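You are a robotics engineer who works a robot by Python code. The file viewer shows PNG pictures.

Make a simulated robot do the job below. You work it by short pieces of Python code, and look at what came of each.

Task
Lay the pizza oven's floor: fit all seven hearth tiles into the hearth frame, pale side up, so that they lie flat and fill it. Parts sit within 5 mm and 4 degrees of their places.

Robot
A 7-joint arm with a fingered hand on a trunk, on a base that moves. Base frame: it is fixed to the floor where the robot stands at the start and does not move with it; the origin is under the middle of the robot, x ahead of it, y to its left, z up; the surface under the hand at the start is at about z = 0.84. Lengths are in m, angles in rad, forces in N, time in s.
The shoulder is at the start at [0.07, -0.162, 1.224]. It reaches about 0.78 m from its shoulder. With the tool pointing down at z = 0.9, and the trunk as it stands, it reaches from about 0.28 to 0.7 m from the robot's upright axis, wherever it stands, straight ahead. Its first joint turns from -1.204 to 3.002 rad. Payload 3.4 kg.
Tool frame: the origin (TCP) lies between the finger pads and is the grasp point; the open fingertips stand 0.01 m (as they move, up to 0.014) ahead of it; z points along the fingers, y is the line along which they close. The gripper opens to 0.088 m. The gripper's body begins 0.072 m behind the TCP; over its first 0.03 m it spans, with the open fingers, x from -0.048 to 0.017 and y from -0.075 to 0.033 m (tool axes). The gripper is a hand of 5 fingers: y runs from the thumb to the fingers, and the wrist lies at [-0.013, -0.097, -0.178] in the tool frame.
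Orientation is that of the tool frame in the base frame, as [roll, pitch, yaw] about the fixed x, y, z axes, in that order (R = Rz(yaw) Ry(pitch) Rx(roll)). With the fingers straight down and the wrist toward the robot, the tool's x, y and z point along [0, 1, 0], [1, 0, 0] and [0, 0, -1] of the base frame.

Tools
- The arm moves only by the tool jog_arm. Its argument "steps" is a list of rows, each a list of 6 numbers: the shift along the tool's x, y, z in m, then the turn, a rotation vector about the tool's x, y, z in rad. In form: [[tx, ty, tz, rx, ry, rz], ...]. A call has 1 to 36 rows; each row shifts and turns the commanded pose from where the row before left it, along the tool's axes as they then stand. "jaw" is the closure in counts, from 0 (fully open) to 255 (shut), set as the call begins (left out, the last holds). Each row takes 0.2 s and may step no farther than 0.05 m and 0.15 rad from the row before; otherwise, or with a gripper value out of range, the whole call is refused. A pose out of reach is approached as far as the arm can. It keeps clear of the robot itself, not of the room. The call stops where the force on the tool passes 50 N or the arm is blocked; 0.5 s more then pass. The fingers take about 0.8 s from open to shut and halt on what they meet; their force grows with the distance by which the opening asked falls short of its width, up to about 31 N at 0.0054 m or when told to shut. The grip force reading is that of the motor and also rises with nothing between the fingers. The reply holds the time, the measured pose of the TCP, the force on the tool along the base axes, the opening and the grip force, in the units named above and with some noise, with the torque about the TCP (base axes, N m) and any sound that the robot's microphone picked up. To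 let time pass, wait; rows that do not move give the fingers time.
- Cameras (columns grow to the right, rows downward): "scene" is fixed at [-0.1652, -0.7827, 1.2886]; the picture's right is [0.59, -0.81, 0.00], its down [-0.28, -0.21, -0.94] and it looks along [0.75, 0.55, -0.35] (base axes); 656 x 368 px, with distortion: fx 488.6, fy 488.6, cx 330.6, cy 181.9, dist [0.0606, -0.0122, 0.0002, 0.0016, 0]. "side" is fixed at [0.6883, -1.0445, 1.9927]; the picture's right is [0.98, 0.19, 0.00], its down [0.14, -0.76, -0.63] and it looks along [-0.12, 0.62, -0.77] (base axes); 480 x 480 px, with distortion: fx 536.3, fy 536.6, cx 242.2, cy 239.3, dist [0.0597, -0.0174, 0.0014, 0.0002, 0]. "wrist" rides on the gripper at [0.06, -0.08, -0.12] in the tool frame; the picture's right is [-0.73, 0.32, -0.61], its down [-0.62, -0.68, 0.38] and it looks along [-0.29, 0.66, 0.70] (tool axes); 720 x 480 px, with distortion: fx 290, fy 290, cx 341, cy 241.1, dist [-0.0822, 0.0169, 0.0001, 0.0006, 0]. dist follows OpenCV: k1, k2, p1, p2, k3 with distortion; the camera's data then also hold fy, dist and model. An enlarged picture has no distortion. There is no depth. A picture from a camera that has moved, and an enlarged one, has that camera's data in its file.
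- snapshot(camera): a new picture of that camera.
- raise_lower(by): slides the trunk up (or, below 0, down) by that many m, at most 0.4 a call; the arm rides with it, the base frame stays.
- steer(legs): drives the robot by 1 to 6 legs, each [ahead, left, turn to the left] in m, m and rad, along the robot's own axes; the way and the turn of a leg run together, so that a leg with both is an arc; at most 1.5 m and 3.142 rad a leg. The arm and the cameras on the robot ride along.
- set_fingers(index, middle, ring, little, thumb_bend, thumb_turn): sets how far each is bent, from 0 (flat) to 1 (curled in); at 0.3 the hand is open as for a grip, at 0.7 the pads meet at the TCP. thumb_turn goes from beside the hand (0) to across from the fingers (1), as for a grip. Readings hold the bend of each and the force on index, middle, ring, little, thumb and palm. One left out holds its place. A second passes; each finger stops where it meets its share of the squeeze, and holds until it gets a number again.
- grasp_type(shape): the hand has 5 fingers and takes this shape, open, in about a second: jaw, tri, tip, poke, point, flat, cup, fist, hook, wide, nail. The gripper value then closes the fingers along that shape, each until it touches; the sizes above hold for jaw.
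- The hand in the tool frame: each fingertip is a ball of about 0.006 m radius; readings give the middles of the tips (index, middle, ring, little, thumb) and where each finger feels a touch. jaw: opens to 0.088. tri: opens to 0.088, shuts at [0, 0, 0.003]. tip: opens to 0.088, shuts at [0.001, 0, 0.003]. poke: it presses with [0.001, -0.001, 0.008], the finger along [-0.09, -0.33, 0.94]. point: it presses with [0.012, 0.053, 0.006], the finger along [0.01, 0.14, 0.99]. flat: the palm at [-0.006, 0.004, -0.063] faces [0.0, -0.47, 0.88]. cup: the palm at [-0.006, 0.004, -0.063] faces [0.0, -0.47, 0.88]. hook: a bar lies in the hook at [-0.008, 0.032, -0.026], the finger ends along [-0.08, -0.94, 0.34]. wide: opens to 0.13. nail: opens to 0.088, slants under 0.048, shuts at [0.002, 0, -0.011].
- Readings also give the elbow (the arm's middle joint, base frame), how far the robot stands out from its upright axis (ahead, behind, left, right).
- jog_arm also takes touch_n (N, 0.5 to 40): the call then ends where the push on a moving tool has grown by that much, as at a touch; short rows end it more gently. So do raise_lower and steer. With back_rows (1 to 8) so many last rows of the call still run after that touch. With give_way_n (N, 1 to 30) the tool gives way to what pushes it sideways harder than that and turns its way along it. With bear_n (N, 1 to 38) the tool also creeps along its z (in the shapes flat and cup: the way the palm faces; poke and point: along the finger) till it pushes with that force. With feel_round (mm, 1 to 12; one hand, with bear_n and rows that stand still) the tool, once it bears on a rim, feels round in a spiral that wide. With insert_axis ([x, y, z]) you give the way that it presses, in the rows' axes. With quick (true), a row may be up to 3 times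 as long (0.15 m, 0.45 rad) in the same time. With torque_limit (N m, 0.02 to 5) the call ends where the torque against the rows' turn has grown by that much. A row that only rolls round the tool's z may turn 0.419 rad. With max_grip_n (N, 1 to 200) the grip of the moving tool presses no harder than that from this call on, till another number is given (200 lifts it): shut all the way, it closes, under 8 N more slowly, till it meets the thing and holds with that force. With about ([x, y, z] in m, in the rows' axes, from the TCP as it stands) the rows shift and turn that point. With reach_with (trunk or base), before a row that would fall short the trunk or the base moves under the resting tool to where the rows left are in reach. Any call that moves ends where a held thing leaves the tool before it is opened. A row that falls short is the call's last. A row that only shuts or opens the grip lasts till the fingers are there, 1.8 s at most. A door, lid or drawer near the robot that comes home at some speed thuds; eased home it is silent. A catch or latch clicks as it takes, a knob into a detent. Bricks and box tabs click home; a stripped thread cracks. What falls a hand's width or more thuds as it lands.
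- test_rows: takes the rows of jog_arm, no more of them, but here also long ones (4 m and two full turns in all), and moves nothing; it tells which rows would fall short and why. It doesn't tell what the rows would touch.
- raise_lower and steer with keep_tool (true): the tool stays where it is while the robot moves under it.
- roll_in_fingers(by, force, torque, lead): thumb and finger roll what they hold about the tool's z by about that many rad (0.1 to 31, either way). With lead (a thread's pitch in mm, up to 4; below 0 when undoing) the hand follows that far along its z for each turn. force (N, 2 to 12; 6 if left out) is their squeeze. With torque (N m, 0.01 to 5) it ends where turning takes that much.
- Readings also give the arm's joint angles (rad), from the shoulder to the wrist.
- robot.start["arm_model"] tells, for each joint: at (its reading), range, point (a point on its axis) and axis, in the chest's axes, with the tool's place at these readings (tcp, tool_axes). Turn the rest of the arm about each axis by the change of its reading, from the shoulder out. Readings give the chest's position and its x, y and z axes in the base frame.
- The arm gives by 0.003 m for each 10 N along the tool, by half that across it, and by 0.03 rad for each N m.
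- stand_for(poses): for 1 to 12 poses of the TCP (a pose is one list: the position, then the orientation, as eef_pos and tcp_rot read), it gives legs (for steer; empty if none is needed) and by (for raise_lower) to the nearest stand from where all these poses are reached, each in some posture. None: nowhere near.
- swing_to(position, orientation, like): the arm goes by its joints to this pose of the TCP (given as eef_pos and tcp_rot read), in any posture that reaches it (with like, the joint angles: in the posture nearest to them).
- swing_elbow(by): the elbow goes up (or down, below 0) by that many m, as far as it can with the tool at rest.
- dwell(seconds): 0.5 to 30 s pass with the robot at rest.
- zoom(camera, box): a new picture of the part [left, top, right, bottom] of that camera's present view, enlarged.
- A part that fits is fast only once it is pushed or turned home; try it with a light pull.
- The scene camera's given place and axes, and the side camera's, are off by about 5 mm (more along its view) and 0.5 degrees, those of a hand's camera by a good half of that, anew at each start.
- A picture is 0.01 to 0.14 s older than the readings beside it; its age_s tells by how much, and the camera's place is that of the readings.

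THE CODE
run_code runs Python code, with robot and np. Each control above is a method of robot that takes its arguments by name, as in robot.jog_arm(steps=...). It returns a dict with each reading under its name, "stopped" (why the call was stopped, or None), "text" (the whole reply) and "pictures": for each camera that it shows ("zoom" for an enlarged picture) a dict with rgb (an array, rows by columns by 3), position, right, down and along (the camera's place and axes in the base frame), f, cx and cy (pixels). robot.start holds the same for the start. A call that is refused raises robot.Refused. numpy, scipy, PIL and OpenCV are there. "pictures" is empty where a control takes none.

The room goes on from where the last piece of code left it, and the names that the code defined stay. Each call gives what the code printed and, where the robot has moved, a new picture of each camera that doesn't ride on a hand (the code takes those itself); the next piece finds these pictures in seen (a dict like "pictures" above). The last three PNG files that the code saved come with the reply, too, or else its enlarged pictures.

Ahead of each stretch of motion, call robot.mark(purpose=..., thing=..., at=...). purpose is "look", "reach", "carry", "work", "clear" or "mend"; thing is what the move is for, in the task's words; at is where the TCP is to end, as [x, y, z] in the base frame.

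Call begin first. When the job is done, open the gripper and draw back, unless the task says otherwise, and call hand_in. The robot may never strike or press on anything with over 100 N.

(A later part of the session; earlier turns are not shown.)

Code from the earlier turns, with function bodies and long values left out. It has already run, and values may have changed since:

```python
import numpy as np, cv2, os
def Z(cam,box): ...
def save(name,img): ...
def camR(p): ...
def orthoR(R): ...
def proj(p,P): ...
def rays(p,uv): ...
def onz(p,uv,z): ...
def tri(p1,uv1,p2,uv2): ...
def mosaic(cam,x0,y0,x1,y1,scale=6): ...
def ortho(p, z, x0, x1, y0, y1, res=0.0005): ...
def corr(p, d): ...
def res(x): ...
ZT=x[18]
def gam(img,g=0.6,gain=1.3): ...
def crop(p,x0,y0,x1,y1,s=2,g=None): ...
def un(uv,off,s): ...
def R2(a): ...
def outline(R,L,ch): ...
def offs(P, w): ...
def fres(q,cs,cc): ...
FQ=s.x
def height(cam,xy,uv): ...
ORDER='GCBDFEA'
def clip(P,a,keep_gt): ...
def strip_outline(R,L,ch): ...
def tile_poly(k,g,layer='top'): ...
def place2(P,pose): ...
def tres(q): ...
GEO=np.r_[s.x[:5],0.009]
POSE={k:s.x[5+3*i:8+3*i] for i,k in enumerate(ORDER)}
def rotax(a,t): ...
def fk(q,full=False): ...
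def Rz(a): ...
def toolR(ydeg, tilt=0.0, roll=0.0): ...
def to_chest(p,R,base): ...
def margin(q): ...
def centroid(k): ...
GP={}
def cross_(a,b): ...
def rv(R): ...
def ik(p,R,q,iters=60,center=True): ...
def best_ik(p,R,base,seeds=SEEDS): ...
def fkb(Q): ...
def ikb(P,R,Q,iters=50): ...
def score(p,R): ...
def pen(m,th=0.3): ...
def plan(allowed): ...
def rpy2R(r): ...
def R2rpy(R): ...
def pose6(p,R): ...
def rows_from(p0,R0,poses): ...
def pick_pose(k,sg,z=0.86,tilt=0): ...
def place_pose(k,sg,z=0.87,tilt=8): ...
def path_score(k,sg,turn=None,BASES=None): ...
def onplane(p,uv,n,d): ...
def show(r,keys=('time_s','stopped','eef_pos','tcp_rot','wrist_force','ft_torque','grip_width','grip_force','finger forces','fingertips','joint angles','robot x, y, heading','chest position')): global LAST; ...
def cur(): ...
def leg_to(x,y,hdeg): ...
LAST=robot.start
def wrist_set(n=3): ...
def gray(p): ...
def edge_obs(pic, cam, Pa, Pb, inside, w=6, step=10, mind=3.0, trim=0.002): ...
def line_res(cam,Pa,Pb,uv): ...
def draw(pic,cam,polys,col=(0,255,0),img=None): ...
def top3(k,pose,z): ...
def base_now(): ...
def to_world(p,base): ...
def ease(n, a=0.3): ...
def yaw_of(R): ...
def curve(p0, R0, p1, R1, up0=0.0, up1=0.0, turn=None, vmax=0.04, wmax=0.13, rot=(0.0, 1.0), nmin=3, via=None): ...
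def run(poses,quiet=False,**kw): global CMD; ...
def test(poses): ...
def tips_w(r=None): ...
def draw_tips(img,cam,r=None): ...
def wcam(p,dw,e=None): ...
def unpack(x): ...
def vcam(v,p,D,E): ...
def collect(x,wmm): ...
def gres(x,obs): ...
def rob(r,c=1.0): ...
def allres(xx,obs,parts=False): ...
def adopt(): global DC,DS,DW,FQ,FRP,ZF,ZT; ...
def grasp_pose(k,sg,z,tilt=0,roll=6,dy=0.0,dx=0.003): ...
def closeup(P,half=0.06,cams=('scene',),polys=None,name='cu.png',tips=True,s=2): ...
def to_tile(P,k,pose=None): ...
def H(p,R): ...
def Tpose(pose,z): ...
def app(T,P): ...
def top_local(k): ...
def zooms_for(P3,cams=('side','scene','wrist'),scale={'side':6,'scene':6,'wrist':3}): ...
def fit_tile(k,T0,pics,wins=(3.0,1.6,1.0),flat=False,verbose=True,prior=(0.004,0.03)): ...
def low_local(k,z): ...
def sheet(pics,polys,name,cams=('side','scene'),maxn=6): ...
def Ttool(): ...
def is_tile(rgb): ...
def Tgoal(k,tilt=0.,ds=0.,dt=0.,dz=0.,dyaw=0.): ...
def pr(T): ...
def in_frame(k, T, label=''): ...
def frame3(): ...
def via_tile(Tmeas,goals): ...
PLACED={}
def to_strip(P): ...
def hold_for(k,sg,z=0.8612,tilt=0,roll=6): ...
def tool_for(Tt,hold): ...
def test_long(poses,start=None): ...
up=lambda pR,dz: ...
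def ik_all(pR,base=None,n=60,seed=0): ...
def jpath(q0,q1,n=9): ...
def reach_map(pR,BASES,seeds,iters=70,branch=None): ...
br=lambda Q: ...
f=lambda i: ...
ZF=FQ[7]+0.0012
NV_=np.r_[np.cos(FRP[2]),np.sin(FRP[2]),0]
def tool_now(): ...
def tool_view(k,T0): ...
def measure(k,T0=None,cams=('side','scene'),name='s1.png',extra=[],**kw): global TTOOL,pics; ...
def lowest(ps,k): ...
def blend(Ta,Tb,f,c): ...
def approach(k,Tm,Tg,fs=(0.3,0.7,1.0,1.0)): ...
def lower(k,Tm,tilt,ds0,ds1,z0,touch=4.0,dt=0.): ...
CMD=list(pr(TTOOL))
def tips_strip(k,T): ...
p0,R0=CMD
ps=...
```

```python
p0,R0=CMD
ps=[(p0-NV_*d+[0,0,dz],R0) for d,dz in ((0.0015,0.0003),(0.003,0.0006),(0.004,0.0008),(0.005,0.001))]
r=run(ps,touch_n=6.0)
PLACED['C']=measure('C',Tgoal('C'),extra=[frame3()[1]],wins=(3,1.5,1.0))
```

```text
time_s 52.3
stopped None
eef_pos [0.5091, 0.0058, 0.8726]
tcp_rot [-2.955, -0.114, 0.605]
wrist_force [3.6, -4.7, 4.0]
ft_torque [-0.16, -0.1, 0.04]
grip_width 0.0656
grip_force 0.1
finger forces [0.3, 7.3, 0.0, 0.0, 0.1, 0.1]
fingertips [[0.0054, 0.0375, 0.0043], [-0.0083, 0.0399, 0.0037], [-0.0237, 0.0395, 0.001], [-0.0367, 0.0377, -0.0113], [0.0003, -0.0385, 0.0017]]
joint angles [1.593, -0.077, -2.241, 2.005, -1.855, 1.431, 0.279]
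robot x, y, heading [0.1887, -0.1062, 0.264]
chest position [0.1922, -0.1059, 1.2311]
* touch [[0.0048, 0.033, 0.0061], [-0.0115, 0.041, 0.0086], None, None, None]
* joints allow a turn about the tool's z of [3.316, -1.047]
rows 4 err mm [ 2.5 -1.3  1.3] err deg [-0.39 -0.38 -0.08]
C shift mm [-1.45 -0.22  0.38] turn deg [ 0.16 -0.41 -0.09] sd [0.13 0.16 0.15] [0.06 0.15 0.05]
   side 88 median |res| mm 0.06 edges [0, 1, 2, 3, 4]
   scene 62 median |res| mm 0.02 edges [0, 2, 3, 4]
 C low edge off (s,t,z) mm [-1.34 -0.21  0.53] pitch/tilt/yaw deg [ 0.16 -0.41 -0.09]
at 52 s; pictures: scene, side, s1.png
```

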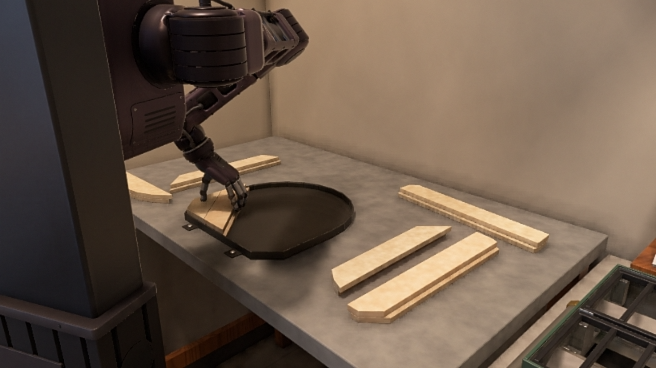

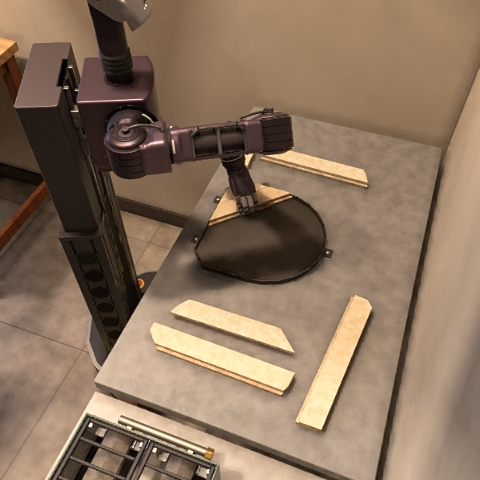

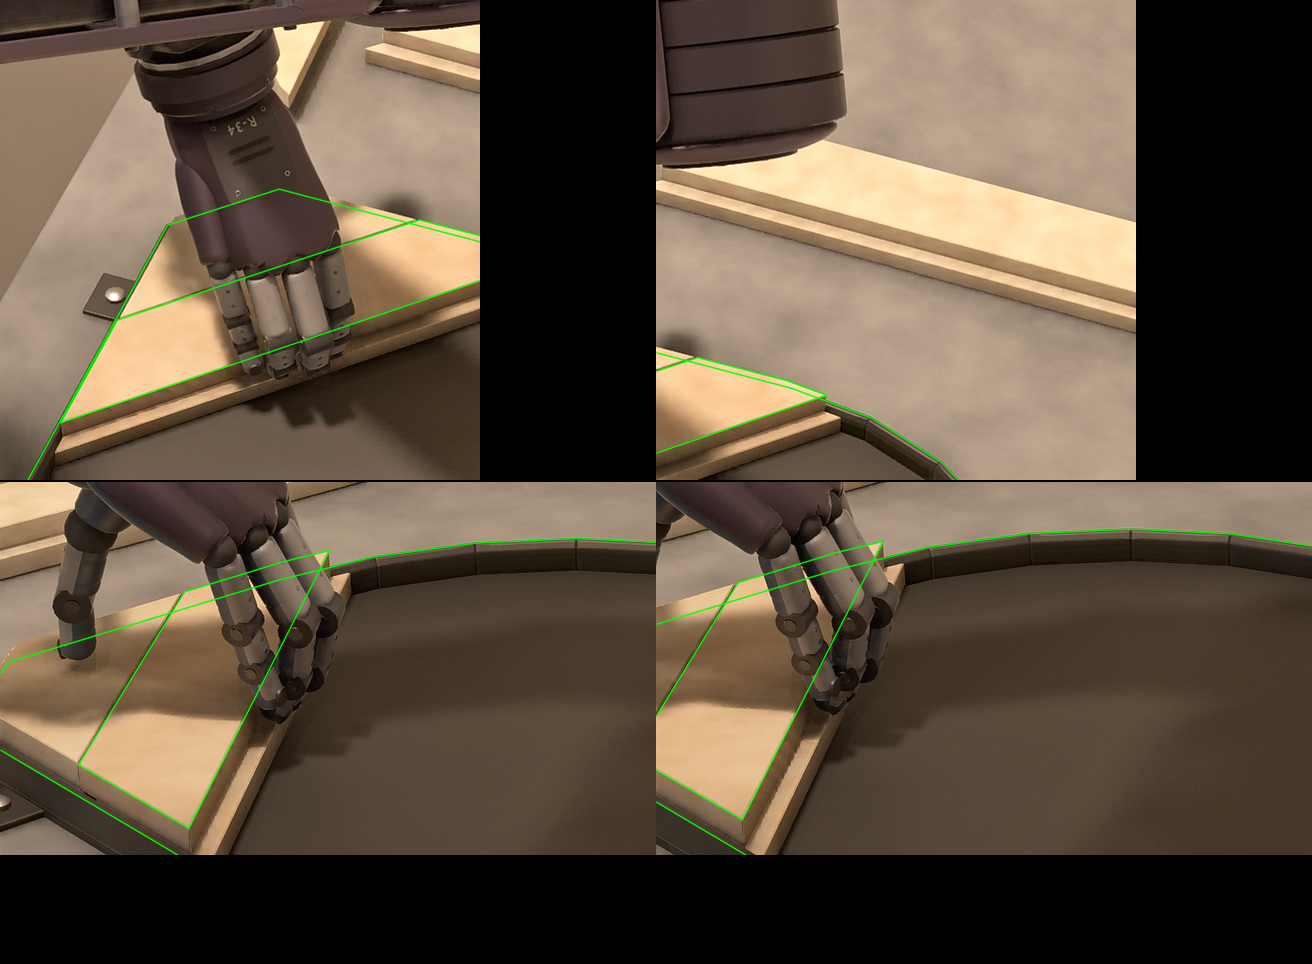

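```python
gB=grasp_pose('B',-1,0.861,dy=-0.001); pB=tool_for(Tgoal('B',12),hold_for('B',-1))
print('pick'); a=ik_all(up(gB,0.11)); print('grasp'); ik_all(gB); print('place'); b=ik_all(pB)
p0,R0=CMD
psU=curve(p0,R0,[0.56,0.0,0.98],toolR(yaw_of(R0)+10,8,3),via=[p0+NV_*0.010+[0,0,0.012],p0+NV_*0.010+[0,0,0.05]],rot=(0.2,1.0),vmax=0.03); test(psU)
qa,e=ik(*to_chest(*psU[-1],base_now()),np.array(LAST['joint angles']),30,False); print(qa,e)
for q_,_,_ in a[:3]: print(q_); jpath(qa,q_,7)
```

```text
pick
    [ 1.43  0.01 -1.65  0.96  1.75 -0.8  -0.22] 0.41 elbow [ 0.59 -0.14  1.19]
    [ 1.66 -0.07 -2.16  0.96 -0.73  0.56  2.7 ] 0.3 elbow [ 0.59 -0.12  1.24]
    [ 1.26 -0.01 -1.28  0.96 -1.75  1.    2.92] 0.08 elbow [ 0.58 -0.14  1.15]
grasp
    [ 1.19 -0.12 -1.58  0.62  1.74 -0.73 -0.53] 0.28 elbow [ 0.56 -0.11  1.12]
    [ 1.17 -0.12 -1.53  0.62 -1.46  0.75  2.62] 0.28 elbow [ 0.55 -0.11  1.11]
place
    [ 1.23  0.75 -1.85  1.77 -0.96  0.78  1.78] 0.63 elbow [ 0.57 -0.37  1.14]
    [ 1.15  0.76 -1.74  1.77  2.1  -0.84 -1.31] 0.57 elbow [ 0.56 -0.37  1.13]
6 max step 0.026 0.075 every row is in reach
[ 1.9246  0.0543 -2.1476  2.075  -1.6411  1.4137 -0.139 ] 2.1675661930637334e-09
[ 1.4344  0.0111 -1.6543  0.9618  1.7473 -0.8029 -0.2232]
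0.0 [ 0.56 -0.    0.98] low 0.964 elbow [ 0.59 -0.16  1.32] z [-0.06  0.13 -0.99] y [ 0.71 -0.69 -0.14]
0.17 [0.464 0.076 0.978] low 0.942 elbow [ 0.59 -0.15  1.3 ] z [-0.46  0.47 -0.75] y [ 0.14 -0.8  -0.58]
0.33 [0.444 0.196 1.042] low 1.006 elbow [ 0.59 -0.15  1.28] z [-0.35  0.87 -0.36] y [-0.58 -0.5  -0.64]
0.5 [0.533 0.288 1.105] low 1.079 elbow [ 0.59 -0.14  1.26] z [ 0.18  0.97 -0.17] y [-0.94  0.12 -0.31]
0.67 [0.664 0.298 1.101] low 1.069 elbow [ 0.59 -0.14  1.23] z [ 0.62  0.68 -0.39] y [-0.71  0.7   0.08]
0.83 [0.73  0.247 1.031] low 1.013 elbow [ 0.59 -0.14  1.21] z [ 0.51  0.25 -0.82] y [-0.17  0.97  0.19]
1.0 [0.693 0.197 0.971] low 0.961 elbow [ 0.59 -0.14  1.19] z [-0.1   0.02 -0.99] y [0.2  0.98 0.  ]
[ 1.6587 -0.0681 -2.1618  0.9618 -0.7326  0.5576  2.7034]
0.0 [ 0.56 -0.    0.98] low 0.964 elbow [ 0.59 -0.16  1.32] z [-0.06  0.13 -0.99] y [ 0.71 -0.69 -0.14]
0.17 [0.577 0.036 0.966] low 0.941 elbow [ 0.59 -0.15  1.31] z [ 0.11  0.37 -0.92] y [ 0.18 -0.92 -0.34]
0.33 [0.598 0.066 0.957] low 0.926 elbow [ 0.59 -0.14  1.3 ] z [ 0.36  0.38 -0.85] y [-0.42 -0.75 -0.51]
0.5 [0.618 0.093 0.951] low 0.917 elbow [ 0.59 -0.14  1.28] z [ 0.51  0.2  -0.83] y [-0.8  -0.23 -0.55]
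0.67 [0.636 0.122 0.948] low 0.919 elbow [ 0.59 -0.13  1.27] z [ 0.46 -0.03 -0.89] y [-0.8   0.42 -0.43]
0.83 [0.658 0.158 0.954] low 0.934 elbow [ 0.59 -0.12  1.26] z [ 0.21 -0.13 -0.97] y [-0.4   0.89 -0.21]
1.0 [0.693 0.197 0.971] low 0.961 elbow [ 0.59 -0.12  1.24] z [-0.1   0.02 -0.99] y [ 0.2   0.98 -0.  ]
[ 1.2633 -0.0064 -1.2847  0.9619 -1.7482  1.005   2.9188]
0.0 [ 0.56 -0.    0.98] low 0.964 elbow [ 0.59 -0.16  1.32] z [-0.06  0.13 -0.99] y [ 0.71 -0.69 -0.14]
0.17 [0.578 0.079 0.987] low 0.955 elbow [ 0.59 -0.15  1.29] z [ 0.15  0.49 -0.86] y [ 0.28 -0.85 -0.44]
0.33 [0.602 0.134 1.   ] low 0.96 elbow [ 0.59 -0.14  1.26] z [ 0.42  0.58 -0.7 ] y [-0.25 -0.66 -0.7 ]
0.5 [0.628 0.166 1.007] low 0.967 elbow [ 0.59 -0.14  1.23] z [ 0.63  0.41 -0.66] y [-0.66 -0.15 -0.73]
0.67 [0.652 0.183 1.005] low 0.973 elbow [ 0.59 -0.14  1.2 ] z [ 0.61  0.14 -0.78] y [-0.74  0.46 -0.5 ]
0.83 [0.672 0.192 0.992] low 0.974 elbow [ 0.59 -0.14  1.17] z [ 0.33 -0.03 -0.94] y [-0.39  0.9  -0.17]
1.0 [0.693 0.197 0.971] low 0.961 elbow [ 0.58 -0.14  1.15] z [-0.1   0.02 -0.99] y [ 0.2   0.98 -0.  ]
at 52 s; pictures: scene, side
```

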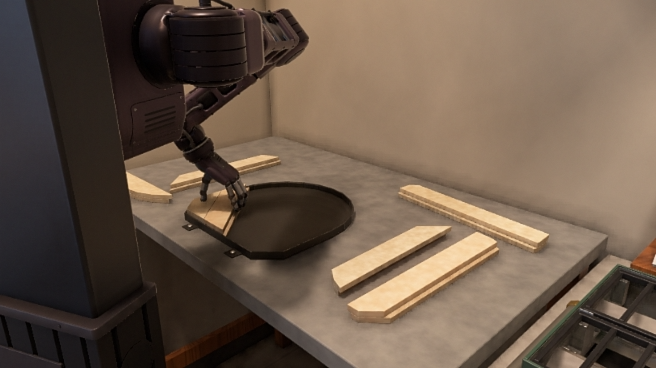

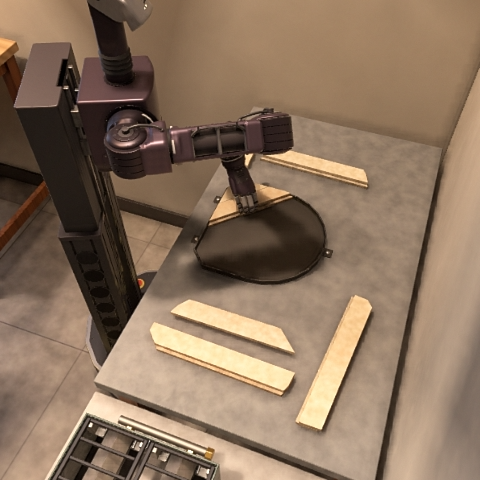

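```python
psU=curve(p0,R0,[0.56,0.01,0.975],R0,via=[p0+NV_*0.010+[0,0,0.012],p0+NV_*0.010+[0,0,0.05]],vmax=0.03); test(psU)
robot.mark(purpose='clear',thing='second hearth tile',at=[0.56,0.01,0.975])
r=run(psU,quiet=True)
jpath(np.array(r['joint angles']),a[1][0],7)
```

```text
6 max step 0.025 0.0 every row is in reach
time_s 54.0
stopped None
eef_pos [0.5595, 0.0115, 0.9766]
wrist_force [-0.6, -1.0, -0.2]
grip_width 0.0638
joint angles [2.009, -0.028, -2.234, 2.039, -1.538, 1.248, 0.033]
* joints allow a turn about the tool's z of [5.76, -1.396]
rows 6 err mm [-0.5  1.5  1.6] err deg [ 0.09  0.02 -0.24]
0.0 [0.561 0.013 0.975] low 0.957 elbow [ 0.57 -0.13  1.34] z [-0.02  0.22 -0.98] y [ 0.58 -0.8  -0.19]
0.17 [0.58  0.051 0.966] low 0.937 elbow [ 0.58 -0.13  1.33] z [ 0.19  0.4  -0.89] y [ 0.03 -0.91 -0.41]
0.33 [0.602 0.081 0.959] low 0.926 elbow [ 0.58 -0.13  1.31] z [ 0.42  0.38 -0.82] y [-0.5  -0.66 -0.56]
0.5 [0.621 0.107 0.954] low 0.92 elbow [ 0.58 -0.12  1.29] z [ 0.54  0.18 -0.82] y [-0.81 -0.12 -0.57]
0.67 [0.64  0.135 0.952] low 0.923 elbow [ 0.59 -0.12  1.28] z [ 0.47 -0.04 -0.88] y [-0.76  0.49 -0.42]
0.83 [0.661 0.166 0.956] low 0.937 elbow [ 0.59 -0.12  1.26] z [ 0.21 -0.12 -0.97] y [-0.37  0.91 -0.19]
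1.0 [0.694 0.198 0.969] low 0.959 elbow [ 0.59 -0.12  1.24] z [-0.1   0.02 -0.99] y [ 0.2   0.98 -0.  ]
at 54 s; pictures: scene, side
```

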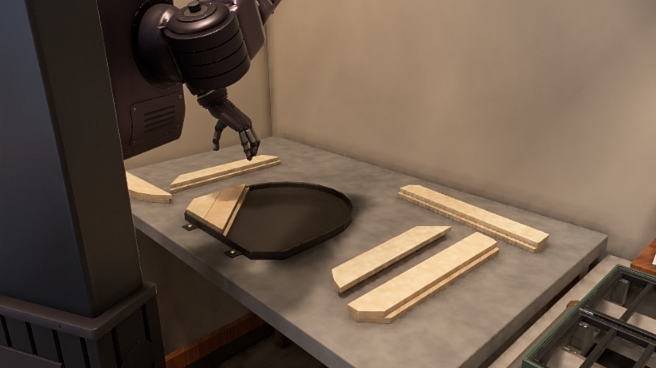

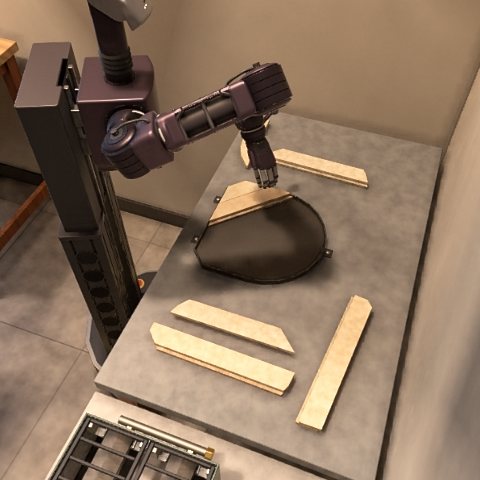

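```python
PLACED['C']=measure('C',Tgoal('C',ds=-0.0013),wins=(2,1.0),name='/tmp/x.png')
robot.mark(purpose='reach',thing='third hearth tile',at=[float(v) for v in gB[0]])
tp=up(gB,0.10)
r=robot.swing_to(position=[float(v) for v in tp[0]],orientation=[float(v) for v in R2rpy(tp[1])],like=[float(v) for v in a[1][0]]); show(r)
CMD=[tp[0].copy(),tp[1]]; Tn=tool_now()[0]; print((Tn[:3,3]-CMD[0])*1000,np.degrees(rv(Tn[:3,:3]@CMD[1].T)))
test_long([gB,up(gB,0.05),up(pB,0.05),pB])
pics=zooms_for(top3('B',POSE['B'],ZT),('side','scene'))
TB=fit_tile('B',Tpose(POSE['B'],ZT),pics)
Tw,Tt=tool_view('B',Tpose(POSE['B'],ZT))
sheet(pics,[app(TB,top_local('B'))],'s1.png')
```

```text
C shift mm [-0.22 -0.09  0.2 ] turn deg [ 0.09 -0.26 -0.08] sd [0.08 0.15 0.1 ] [0.03 0.12 0.04]
   side 106 median |res| mm 0.05 edges [0, 1, 2, 3, 4]
   scene 133 median |res| mm 0.02 edges [0, 1, 2, 3, 4]
 C low edge off (s,t,z) mm [-1.47 -0.1   0.3 ] pitch/tilt/yaw deg [ 0.09 -0.26 -0.08]
time_s 57.1
stopped None
eef_pos [0.6922, 0.1966, 0.961]
tcp_rot [-3.141, -0.114, 2.944]
wrist_force [-0.2, -0.3, 0.2]
ft_torque [0.02, -0.01, -0.02]
grip_width 0.0638
grip_force 0.2
finger forces [0.0, 0.1, 0.0, 0.0, 0.0, 0.1]
fingertips [[0.0054, 0.0375, 0.0043], [-0.0094, 0.036, 0.0036], [-0.0237, 0.0395, 0.001], [-0.0367, 0.0377, -0.0113], [0.0003, -0.0385, 0.0017]]
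joint angles [1.536, -0.014, -1.887, 0.951, -1.119, 0.686, 2.848]
robot x, y, heading [0.1887, -0.1062, 0.264]
chest position [0.1937, -0.1046, 1.2248]
[-0.7216  0.5686  1.0739] [0.0412 0.3972 0.2439]
every row is in reach
B shift mm [0.11 0.09 0.11] turn deg [ 0.07  0.41 -0.18] sd [0.13 0.16 0.08] [0.05 0.09 0.1 ]
   side 103 median |res| mm 0.08 edges [0, 1, 2, 4]
   scene 143 median |res| mm 0.05 edges [0, 1, 2, 3, 4]
B shift mm [ 0.66 -2.82 -0.07] turn deg [-0.06 -0.01 -0.15] sd [0.23 0.56 0.53] [0.16 0.17 0.09]
   wrist 378 median |res| mm 0.05 edges [0, 1, 2, 3, 4]
tool [0.6924 0.1974 0.9621] tips in tile frame (s from faces, t, z from top) mm
[[ 12.8  11.4  15.   13.3  13.9]
 [ -7.2   7.6  22.1  36.4  -1.3]
 [ 96.2  95.2  96.2 107.   98.2]]
at 57 s; pictures: scene, side, x.png, s1.png
```

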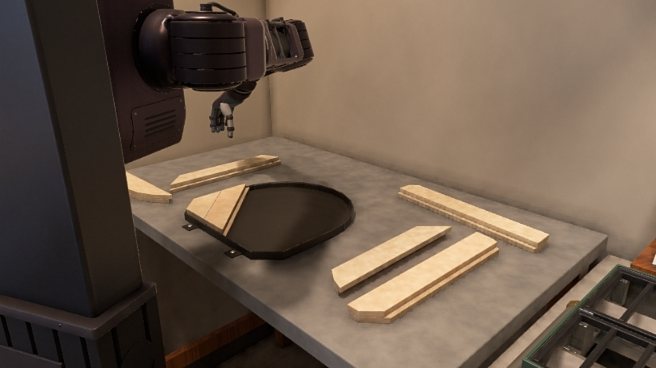

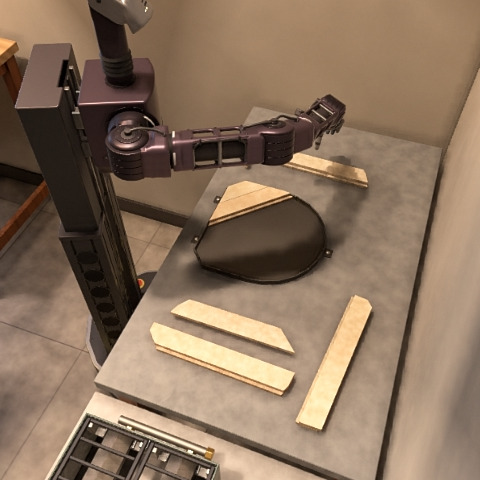

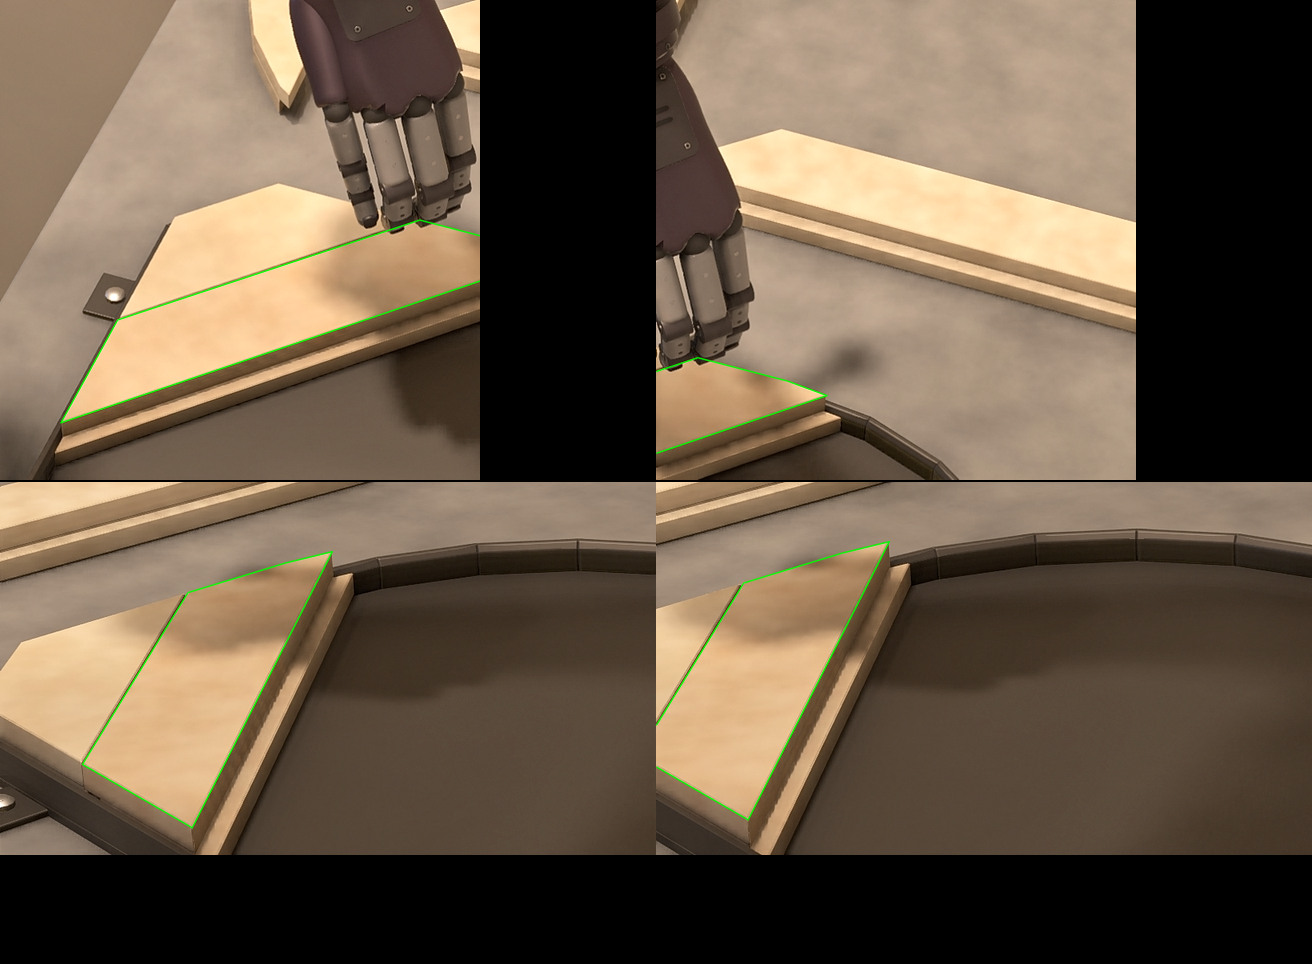

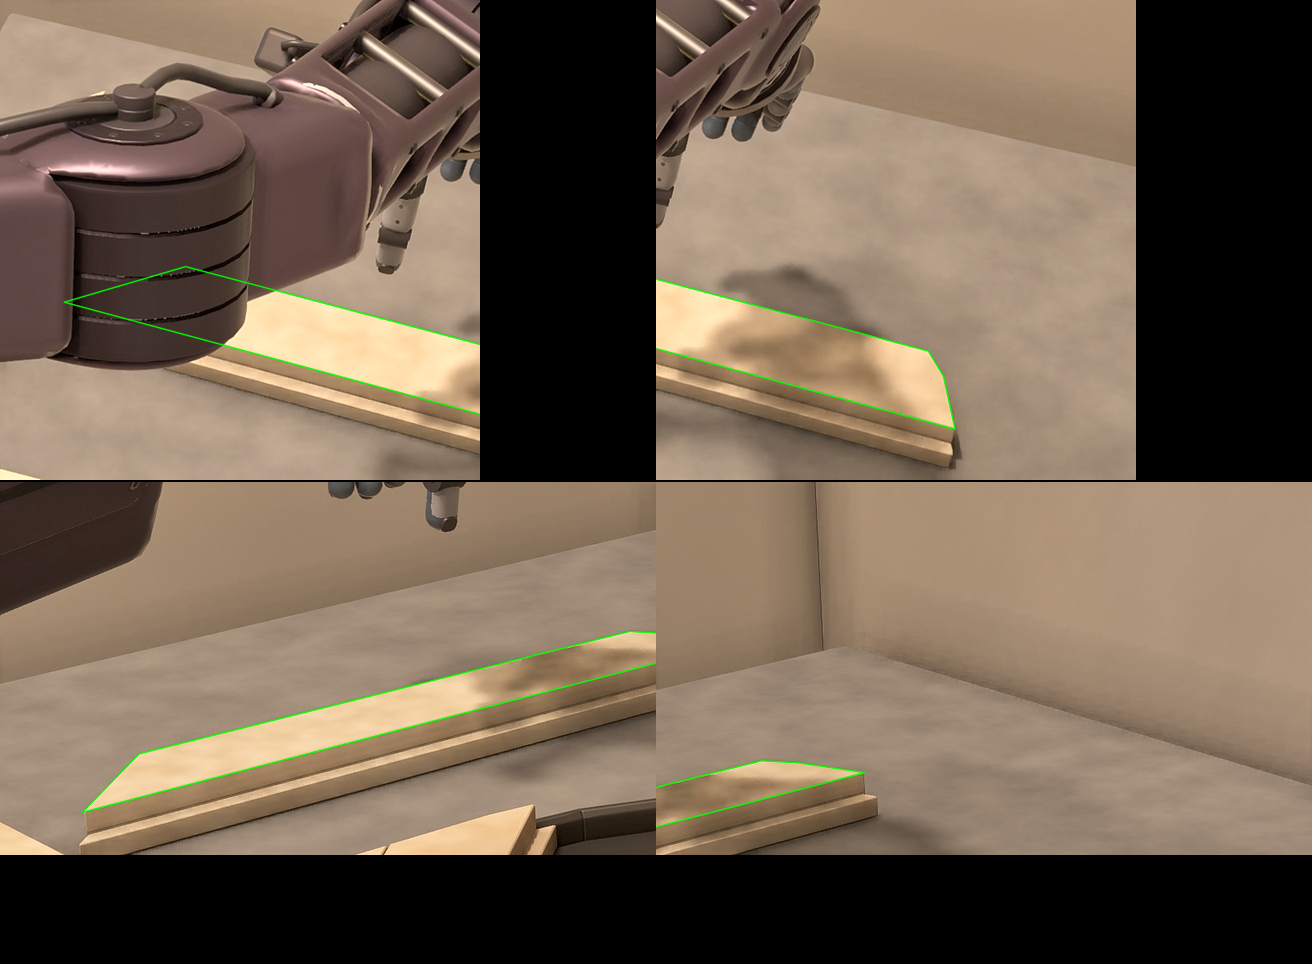

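```python
def flat_pose(T):
    c=app(T,np.r_[GP_k,0])[0]; return c,np.degrees(np.arctan2(T[1,0],T[0,0]))
def grasp_from(k,sg,T,depth=0.0014,tilt=0,roll=6,dy=0.0,dx=0.003,ztop=None):
    c=app(T,np.r_[GP[k],0])[0]; yd=np.degrees(np.arctan2(T[1,0],T[0,0]))+(0 if sg>0 else 180); F=toolR(yd)
    if ztop is not None: c[2]=ztop
    return c+[0,0,-depth]+F[:,0]*dx+F[:,1]*dy,toolR(yd,tilt,roll)
gB=grasp_from('B',-1,Tw); print(gB[0])
ps=curve(*CMD,*gB,up1=0.05,vmax=0.03); ps=ps[:-1]+[up(gB,0.0008),gB]; test(ps)
r=run(ps)
Tw,Tt=tool_view('B',Tw)
print('wanted',grasp_from('B',-1,Tw)[0]-Tt[:3,3])
cu=closeup(Tt[:3,3],0.05,('scene','wrist'),[top3('B',POSE['B'],ZT)],tips=False)
```

```text
[0.6904 0.1978 0.8608]
6 max step 0.026 0.001 every row is in reach
time_s 58.7
stopped None
eef_pos [0.6913, 0.1983, 0.8609]
tcp_rot [3.137, -0.107, 2.94]
wrist_force [0.0, 0.5, 0.0]
ft_torque [-0.01, -0.01, 0.0]
grip_width 0.0638
grip_force 0.1
finger forces [0.0, 0.0, 0.0, 0.0, 0.2, 0.0]
fingertips [[0.0054, 0.0375, 0.0043], [-0.0094, 0.036, 0.0036], [-0.0237, 0.0395, 0.001], [-0.0367, 0.0377, -0.0113], [0.0003, -0.0385, 0.0017]]
joint angles [1.246, -0.101, -1.731, 0.686, -1.281, 0.668, 2.66]
robot x, y, heading [0.1887, -0.1062, 0.264]
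chest position [0.1926, -0.104, 1.2252]
* joints allow a turn about the tool's z of [0.0, 0.0]
rows 6 err mm [0.9 0.5 0.1] err deg [ 0.28  0.08 -0.  ]
B shift mm [-0.5   0.59  1.2 ] turn deg [ 0.01 -0.01  0.01] sd [0.34 0.85 0.48] [0.15 0.17 0.11]
   wrist 337 median |res| mm 0.03 edges [1, 2, 3, 4]
tool [0.6901 0.1994 0.8623] tips in tile frame (s from faces, t, z from top) mm
[[ 13.9  12.4  15.9  14.1  12.8]
 [-10.    4.8  19.2  33.5  -4.7]
 [ -4.7  -5.5  -4.4   6.4  -2.9]]
wanted [ 0.001  -0.0012 -0.0003]
at 59 s; pictures: scene, side, cu_scene.png, cu_wrist.png
```

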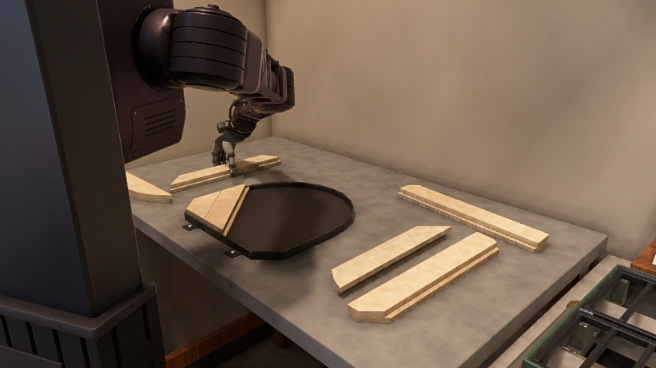

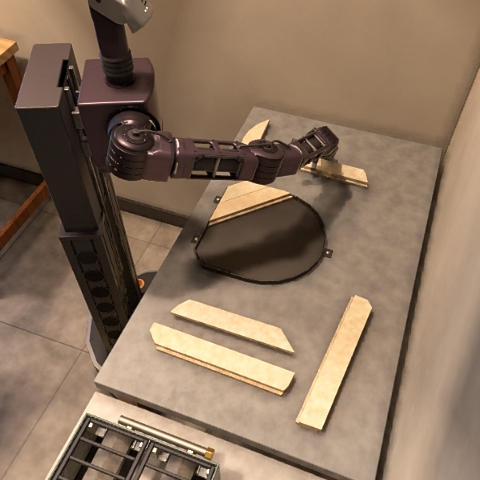

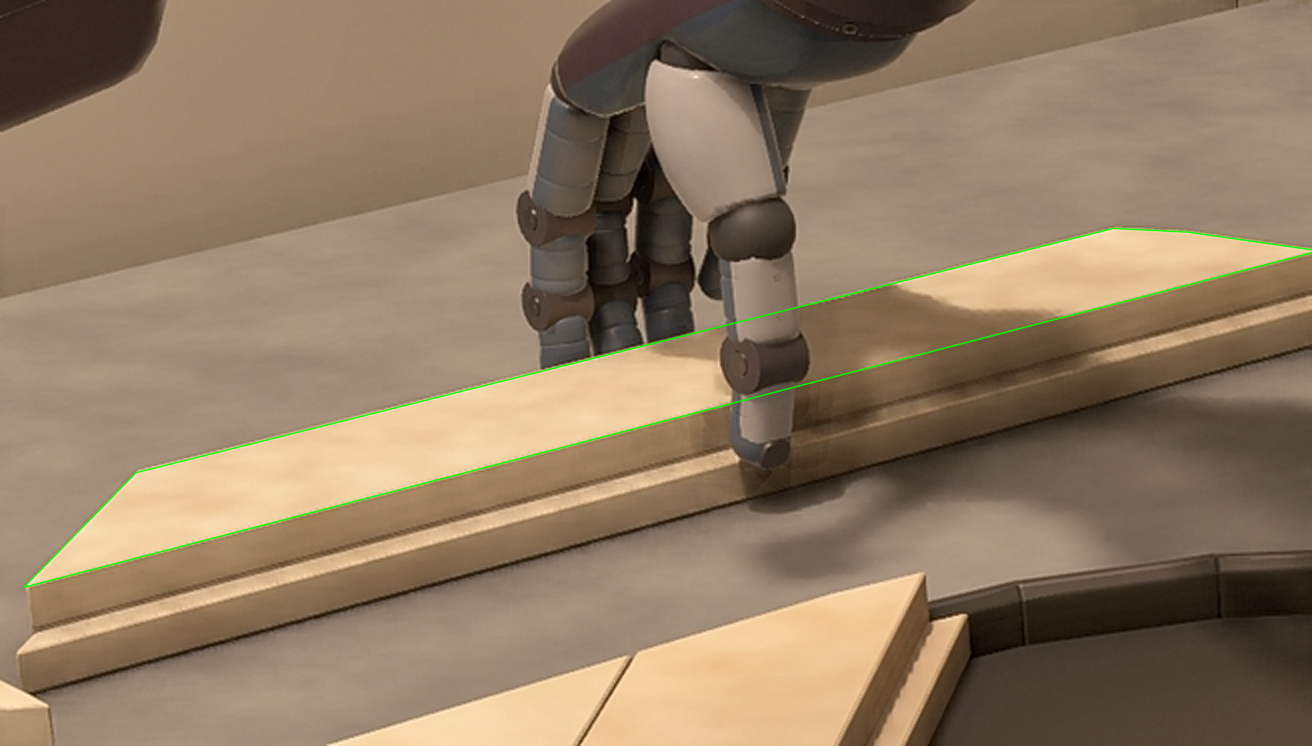

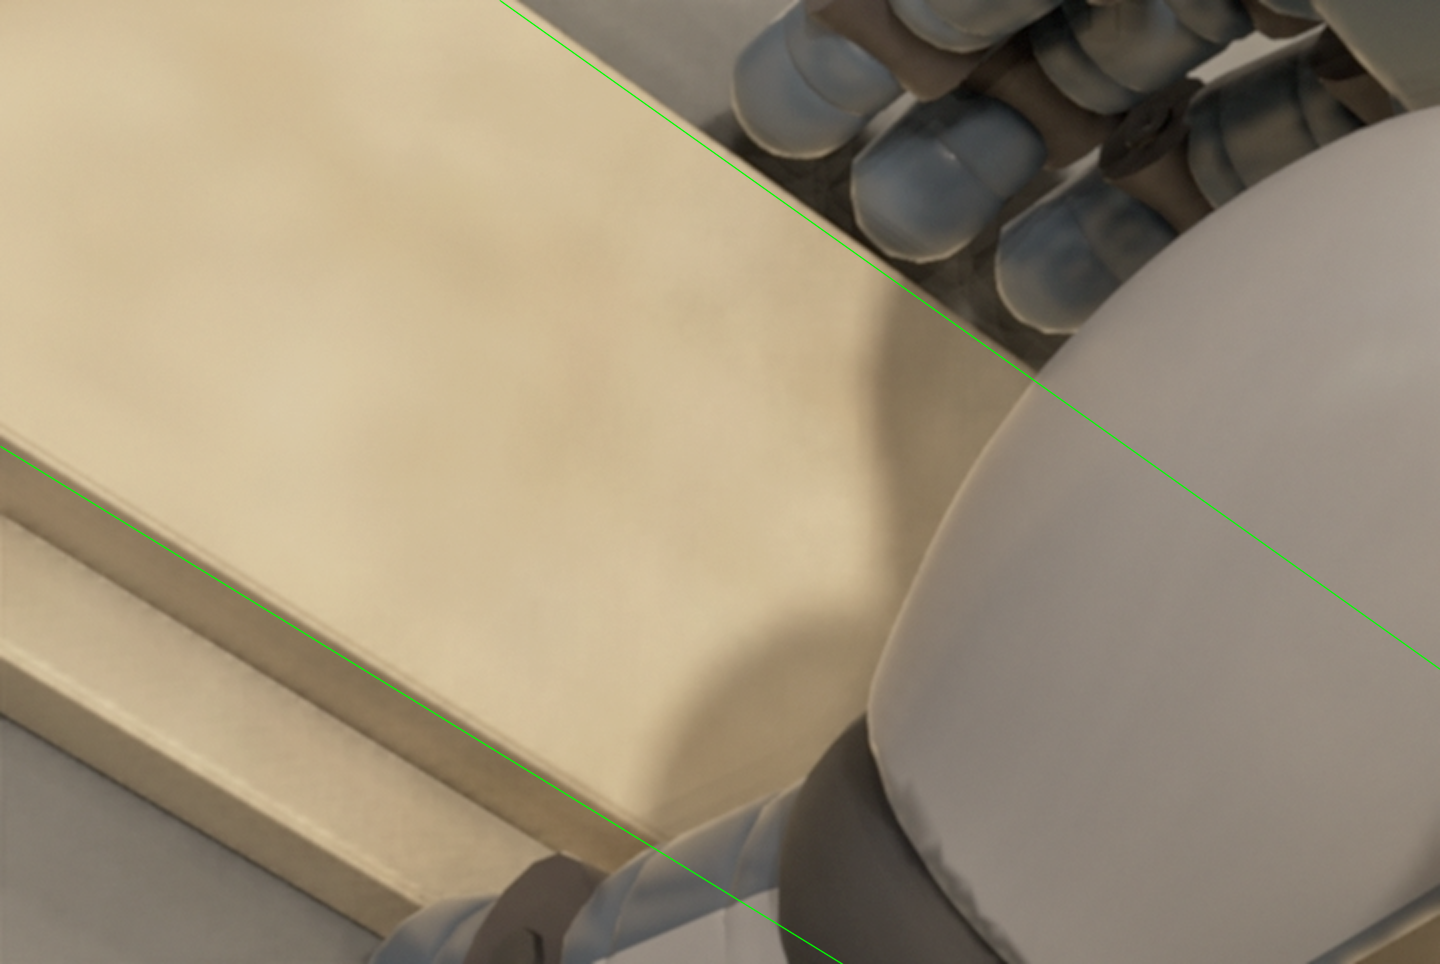

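```python
r=run([tuple(CMD)]*4,jaw=255)
HOLD=np.linalg.inv(Tt)@Tw
print(app(np.linalg.inv(HOLD),np.array([t for t in LAST['touch'] if t])).round(4), tile_poly('B',GEO)[:,0].min(),tile_poly('B',GEO)[:,0].max())
ff=r['finger forces']; assert ff[4]>20 and ff[0]>8
dep=app(np.linalg.inv(HOLD),np.array([t for t in LAST['touch'] if t]))[:,2]; assert dep[0]<-0.002 and dep[-1]<-0.002
robot.mark(purpose='carry',thing='third hearth tile',at=[float(v) for v in tool_for(Tgoal('B',13),HOLD)[0]])
p0,R0=CMD
r=run([(p0+[0,0,dz],R0) for dz in (0.002,0.007,0.013,0.017)])
T1=measure('B',wins=(7,4,2,1.0),prior=(0.005,0.06))
```

```text
time_s 60.6
stopped None
eef_pos [0.6915, 0.1979, 0.8612]
tcp_rot [3.137, -0.107, 2.941]
wrist_force [-0.3, -0.3, 0.3]
ft_torque [-0.01, 0.06, 0.1]
grip_width 0.0349
grip_force 31.3
finger forces [15.4, 10.0, 3.6, 0.6, 30.1, 0.0]
fingertips [[0.0049, 0.0277, 0.0046], [-0.0094, 0.028, 0.003], [-0.023, 0.0281, -0.0003], [-0.0358, 0.0227, -0.0101], [-0.0007, -0.0284, 0.0033]]
joint angles [1.248, -0.103, -1.73, 0.684, -1.279, 0.672, 2.655]
robot x, y, heading [0.1887, -0.1062, 0.264]
chest position [0.1927, -0.1041, 1.2252]
* mean force [0.12, 0.08, 0.06]
* touch [[0.0047, 0.0237, 0.0043], [-0.0085, 0.0243, 0.0041], [-0.0231, 0.0256, 0.0004], [-0.0381, 0.0267, -0.0053], [0.0, -0.0254, 0.0038]]
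* joints allow a turn about the tool's z of [0.0, 0.0]
rows 4 err mm [1.1 0.1 0.4] err deg [0.28 0.08 0.06]
[[-0.0949 -0.0176 -0.0048]
 [-0.0955 -0.0044 -0.006 ]
 [-0.0968  0.0105 -0.0038]
 [-0.0979  0.026   0.0003]
 [-0.0458 -0.0128 -0.005 ]] -0.09485440753935832 -0.04553072829777628
time_s 61.8
stopped None
eef_pos [0.6906, 0.1974, 0.8785]
tcp_rot [3.138, -0.106, 2.938]
wrist_force [0.2, 0.7, -6.8]
ft_torque [0.03, 0.04, -0.03]
grip_width 0.0339
grip_force 30.8
finger forces [16.1, 9.6, 3.2, 1.0, 30.0, 0.0]
fingertips [[0.0049, 0.027, 0.0029], [-0.0081, 0.0275, 0.0038], [-0.023, 0.0271, 0.0], [-0.0359, 0.023, -0.0101], [0.0012, -0.0296, 0.0031]]
joint angles [1.295, -0.065, -1.756, 0.782, -1.3, 0.665, 2.745]
robot x, y, heading [0.1887, -0.1062, 0.264]
chest position [0.1933, -0.1043, 1.224]
* touch [[0.0044, 0.0241, 0.0032], [-0.009, 0.024, 0.0037], [-0.0229, 0.0241, -0.0003], [-0.0382, 0.0223, -0.0044], [0.0013, -0.0244, 0.0029]]
* joints allow a turn about the tool's z of [0.0, -0.175]
rows 4 err mm [ 0.2 -0.4  0.7] err deg [ 0.22  0.03 -0.11]
B shift mm [ 1.38  1.1  -1.13] turn deg [-0.12  1.29 -1.38] sd [0.16 0.16 0.09] [0.06 0.1  0.13]
   side 63 median |res| mm 0.1 edges [0, 1, 2, 4]
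   scene 118 median |res| mm 0.06 edges [0, 1, 2, 3, 4]
 B low edge off (s,t,z) mm [-117.49  246.34   12.03] pitch/tilt/yaw deg [ -0.14   1.32 -48.07]
at 62 s; pictures: scene, side, s1.png
```

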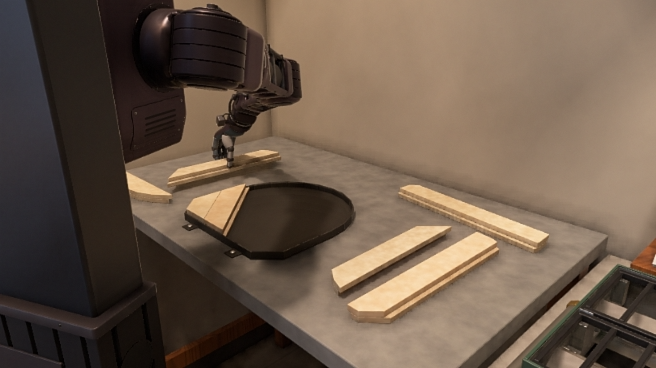

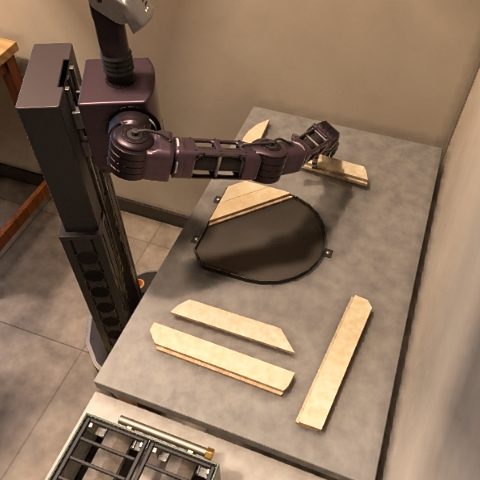

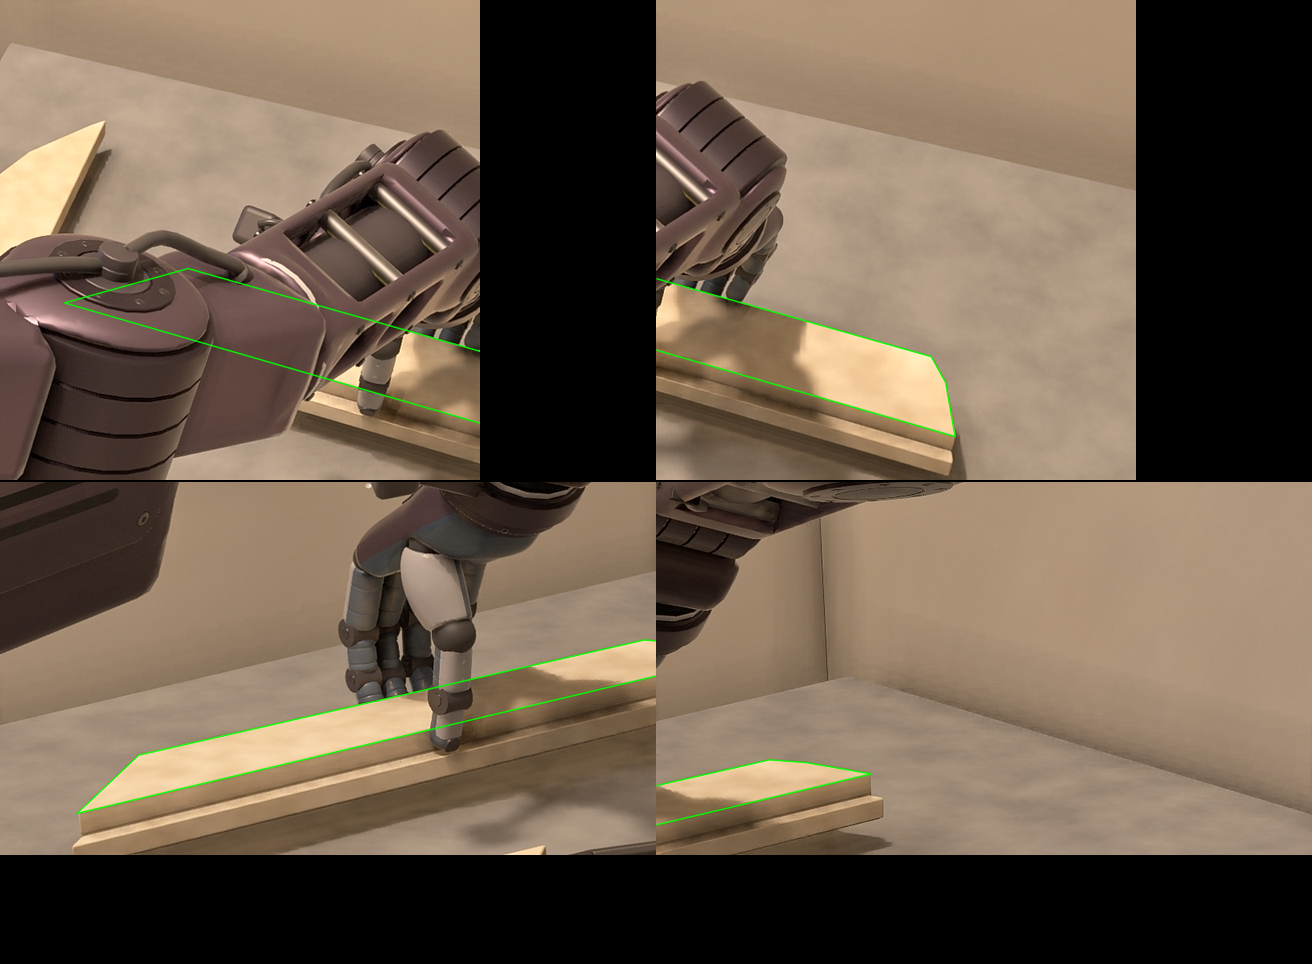

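```python
def clear_check(ps,k,others):
    # least height of the carried tile over the tiles that lie below it
    from matplotlib.path import Path
HOLD=np.linalg.inv(TTOOL)@T1
def inside(P,Q):
    return np.array([cv2.pointPolygonTest(np.float32(P*1000),(float(q[0]*1000),float(q[1]*1000)),True)>-3 for q in Q])
def clearance(ps,k):
    def dense(P): return np.concatenate([P+(np.roll(P,-1,0)-P)*f for f in np.linspace(0,1,12)])
    L=np.r_[dense(low_local(k,-0.02)),dense(top_local(k)-[0,0,0.01])]; out=[]
    obst=[(app(PLACED[j],top_local(j))[:,:2],ZF+0.02) for j in PLACED if j!=k]+[(place2(tile_poly(j,GEO),POSE[j]),ZT) for j in ORDER if j not in PLACED and j!=k]+[(frame3()[1][:,:2],FQ[8])]
    for p in ps:
        W=app(H(*p)@HOLD,L); c=W[:,2].min()-0.842
        for P,z in obst:
            m=inside(P,W)
            if m.any(): c=min(c,W[m,2].min()-z)
        out.append(c)
    return (np.array(out)*1000).round()
tp=tool_for(Tgoal('B',13,ds=0.0,dz=0.019),HOLD); print(tp[0],yaw_of(tp[1]))
ps=curve(*CMD,*tp,up0=0.04,up1=0.035,rot=(0.15,0.9),vmax=0.03,wmax=0.1); test(ps)
cl=clearance(ps,'B'); print(cl); assert cl.min()>4
r=run(ps)
T1=measure('B',wins=(7,4,2,1.0),prior=(0.005,0.06),extra=[frame3()[1]])
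```

```text
[ 0.5334 -0.0521  0.8921] 126.48723807461687
15 max step 0.028 0.095 every row is in reach
[20. 32. 43. 49. 53. 31. 32. 33. 32. 31. 32. 32. 24. 12.  8.]
time_s 65.4
stopped None
eef_pos [0.5326, -0.0532, 0.892]
tcp_rot [2.933, -0.095, -2.485]
wrist_force [-0.3, 0.3, -6.9]
ft_torque [0.01, 0.02, 0.01]
grip_width 0.0335
grip_force 30.6
finger forces [16.1, 9.6, 4.4, 0.1, 31.4, 0.0]
fingertips [[0.0049, 0.027, 0.0029], [-0.0081, 0.0275, 0.0038], [-0.0234, 0.0272, 0.001], [-0.0353, 0.0208, -0.0105], [0.0008, -0.0277, 0.0028]]
joint angles [1.133, 0.791, -1.623, 1.843, -1.11, 0.925, 1.927]
robot x, y, heading [0.1887, -0.1062, 0.264]
chest position [0.1924, -0.1045, 1.224]
* touch [[0.0049, 0.0235, 0.0029], [-0.0083, 0.0238, 0.004], [-0.0222, 0.0238, 0.0011], None, [0.0009, -0.0251, 0.003]]
* joints allow a turn about the tool's z of [0.524, -5.585]
rows 15 err mm [-0.8 -1.1 -0.1] err deg [-0.02 -0.04 -0.02]
B shift mm [ 1.28  0.08 -0.76] turn deg [-2.37 -1.37 -0.42] sd [0.09 0.27 0.18] [0.03 0.25 0.04]
   side 32 median |res| mm 0.04 edges [1, 2, 4]
   scene 85 median |res| mm 0.05 edges [0, 1, 2, 3, 4]
 B low edge off (s,t,z) mm [-0.28 -2.24 20.75] pitch/tilt/yaw deg [-2.28 11.71 -0.1 ]
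at 65 s; pictures: scene, side, s1.png
```

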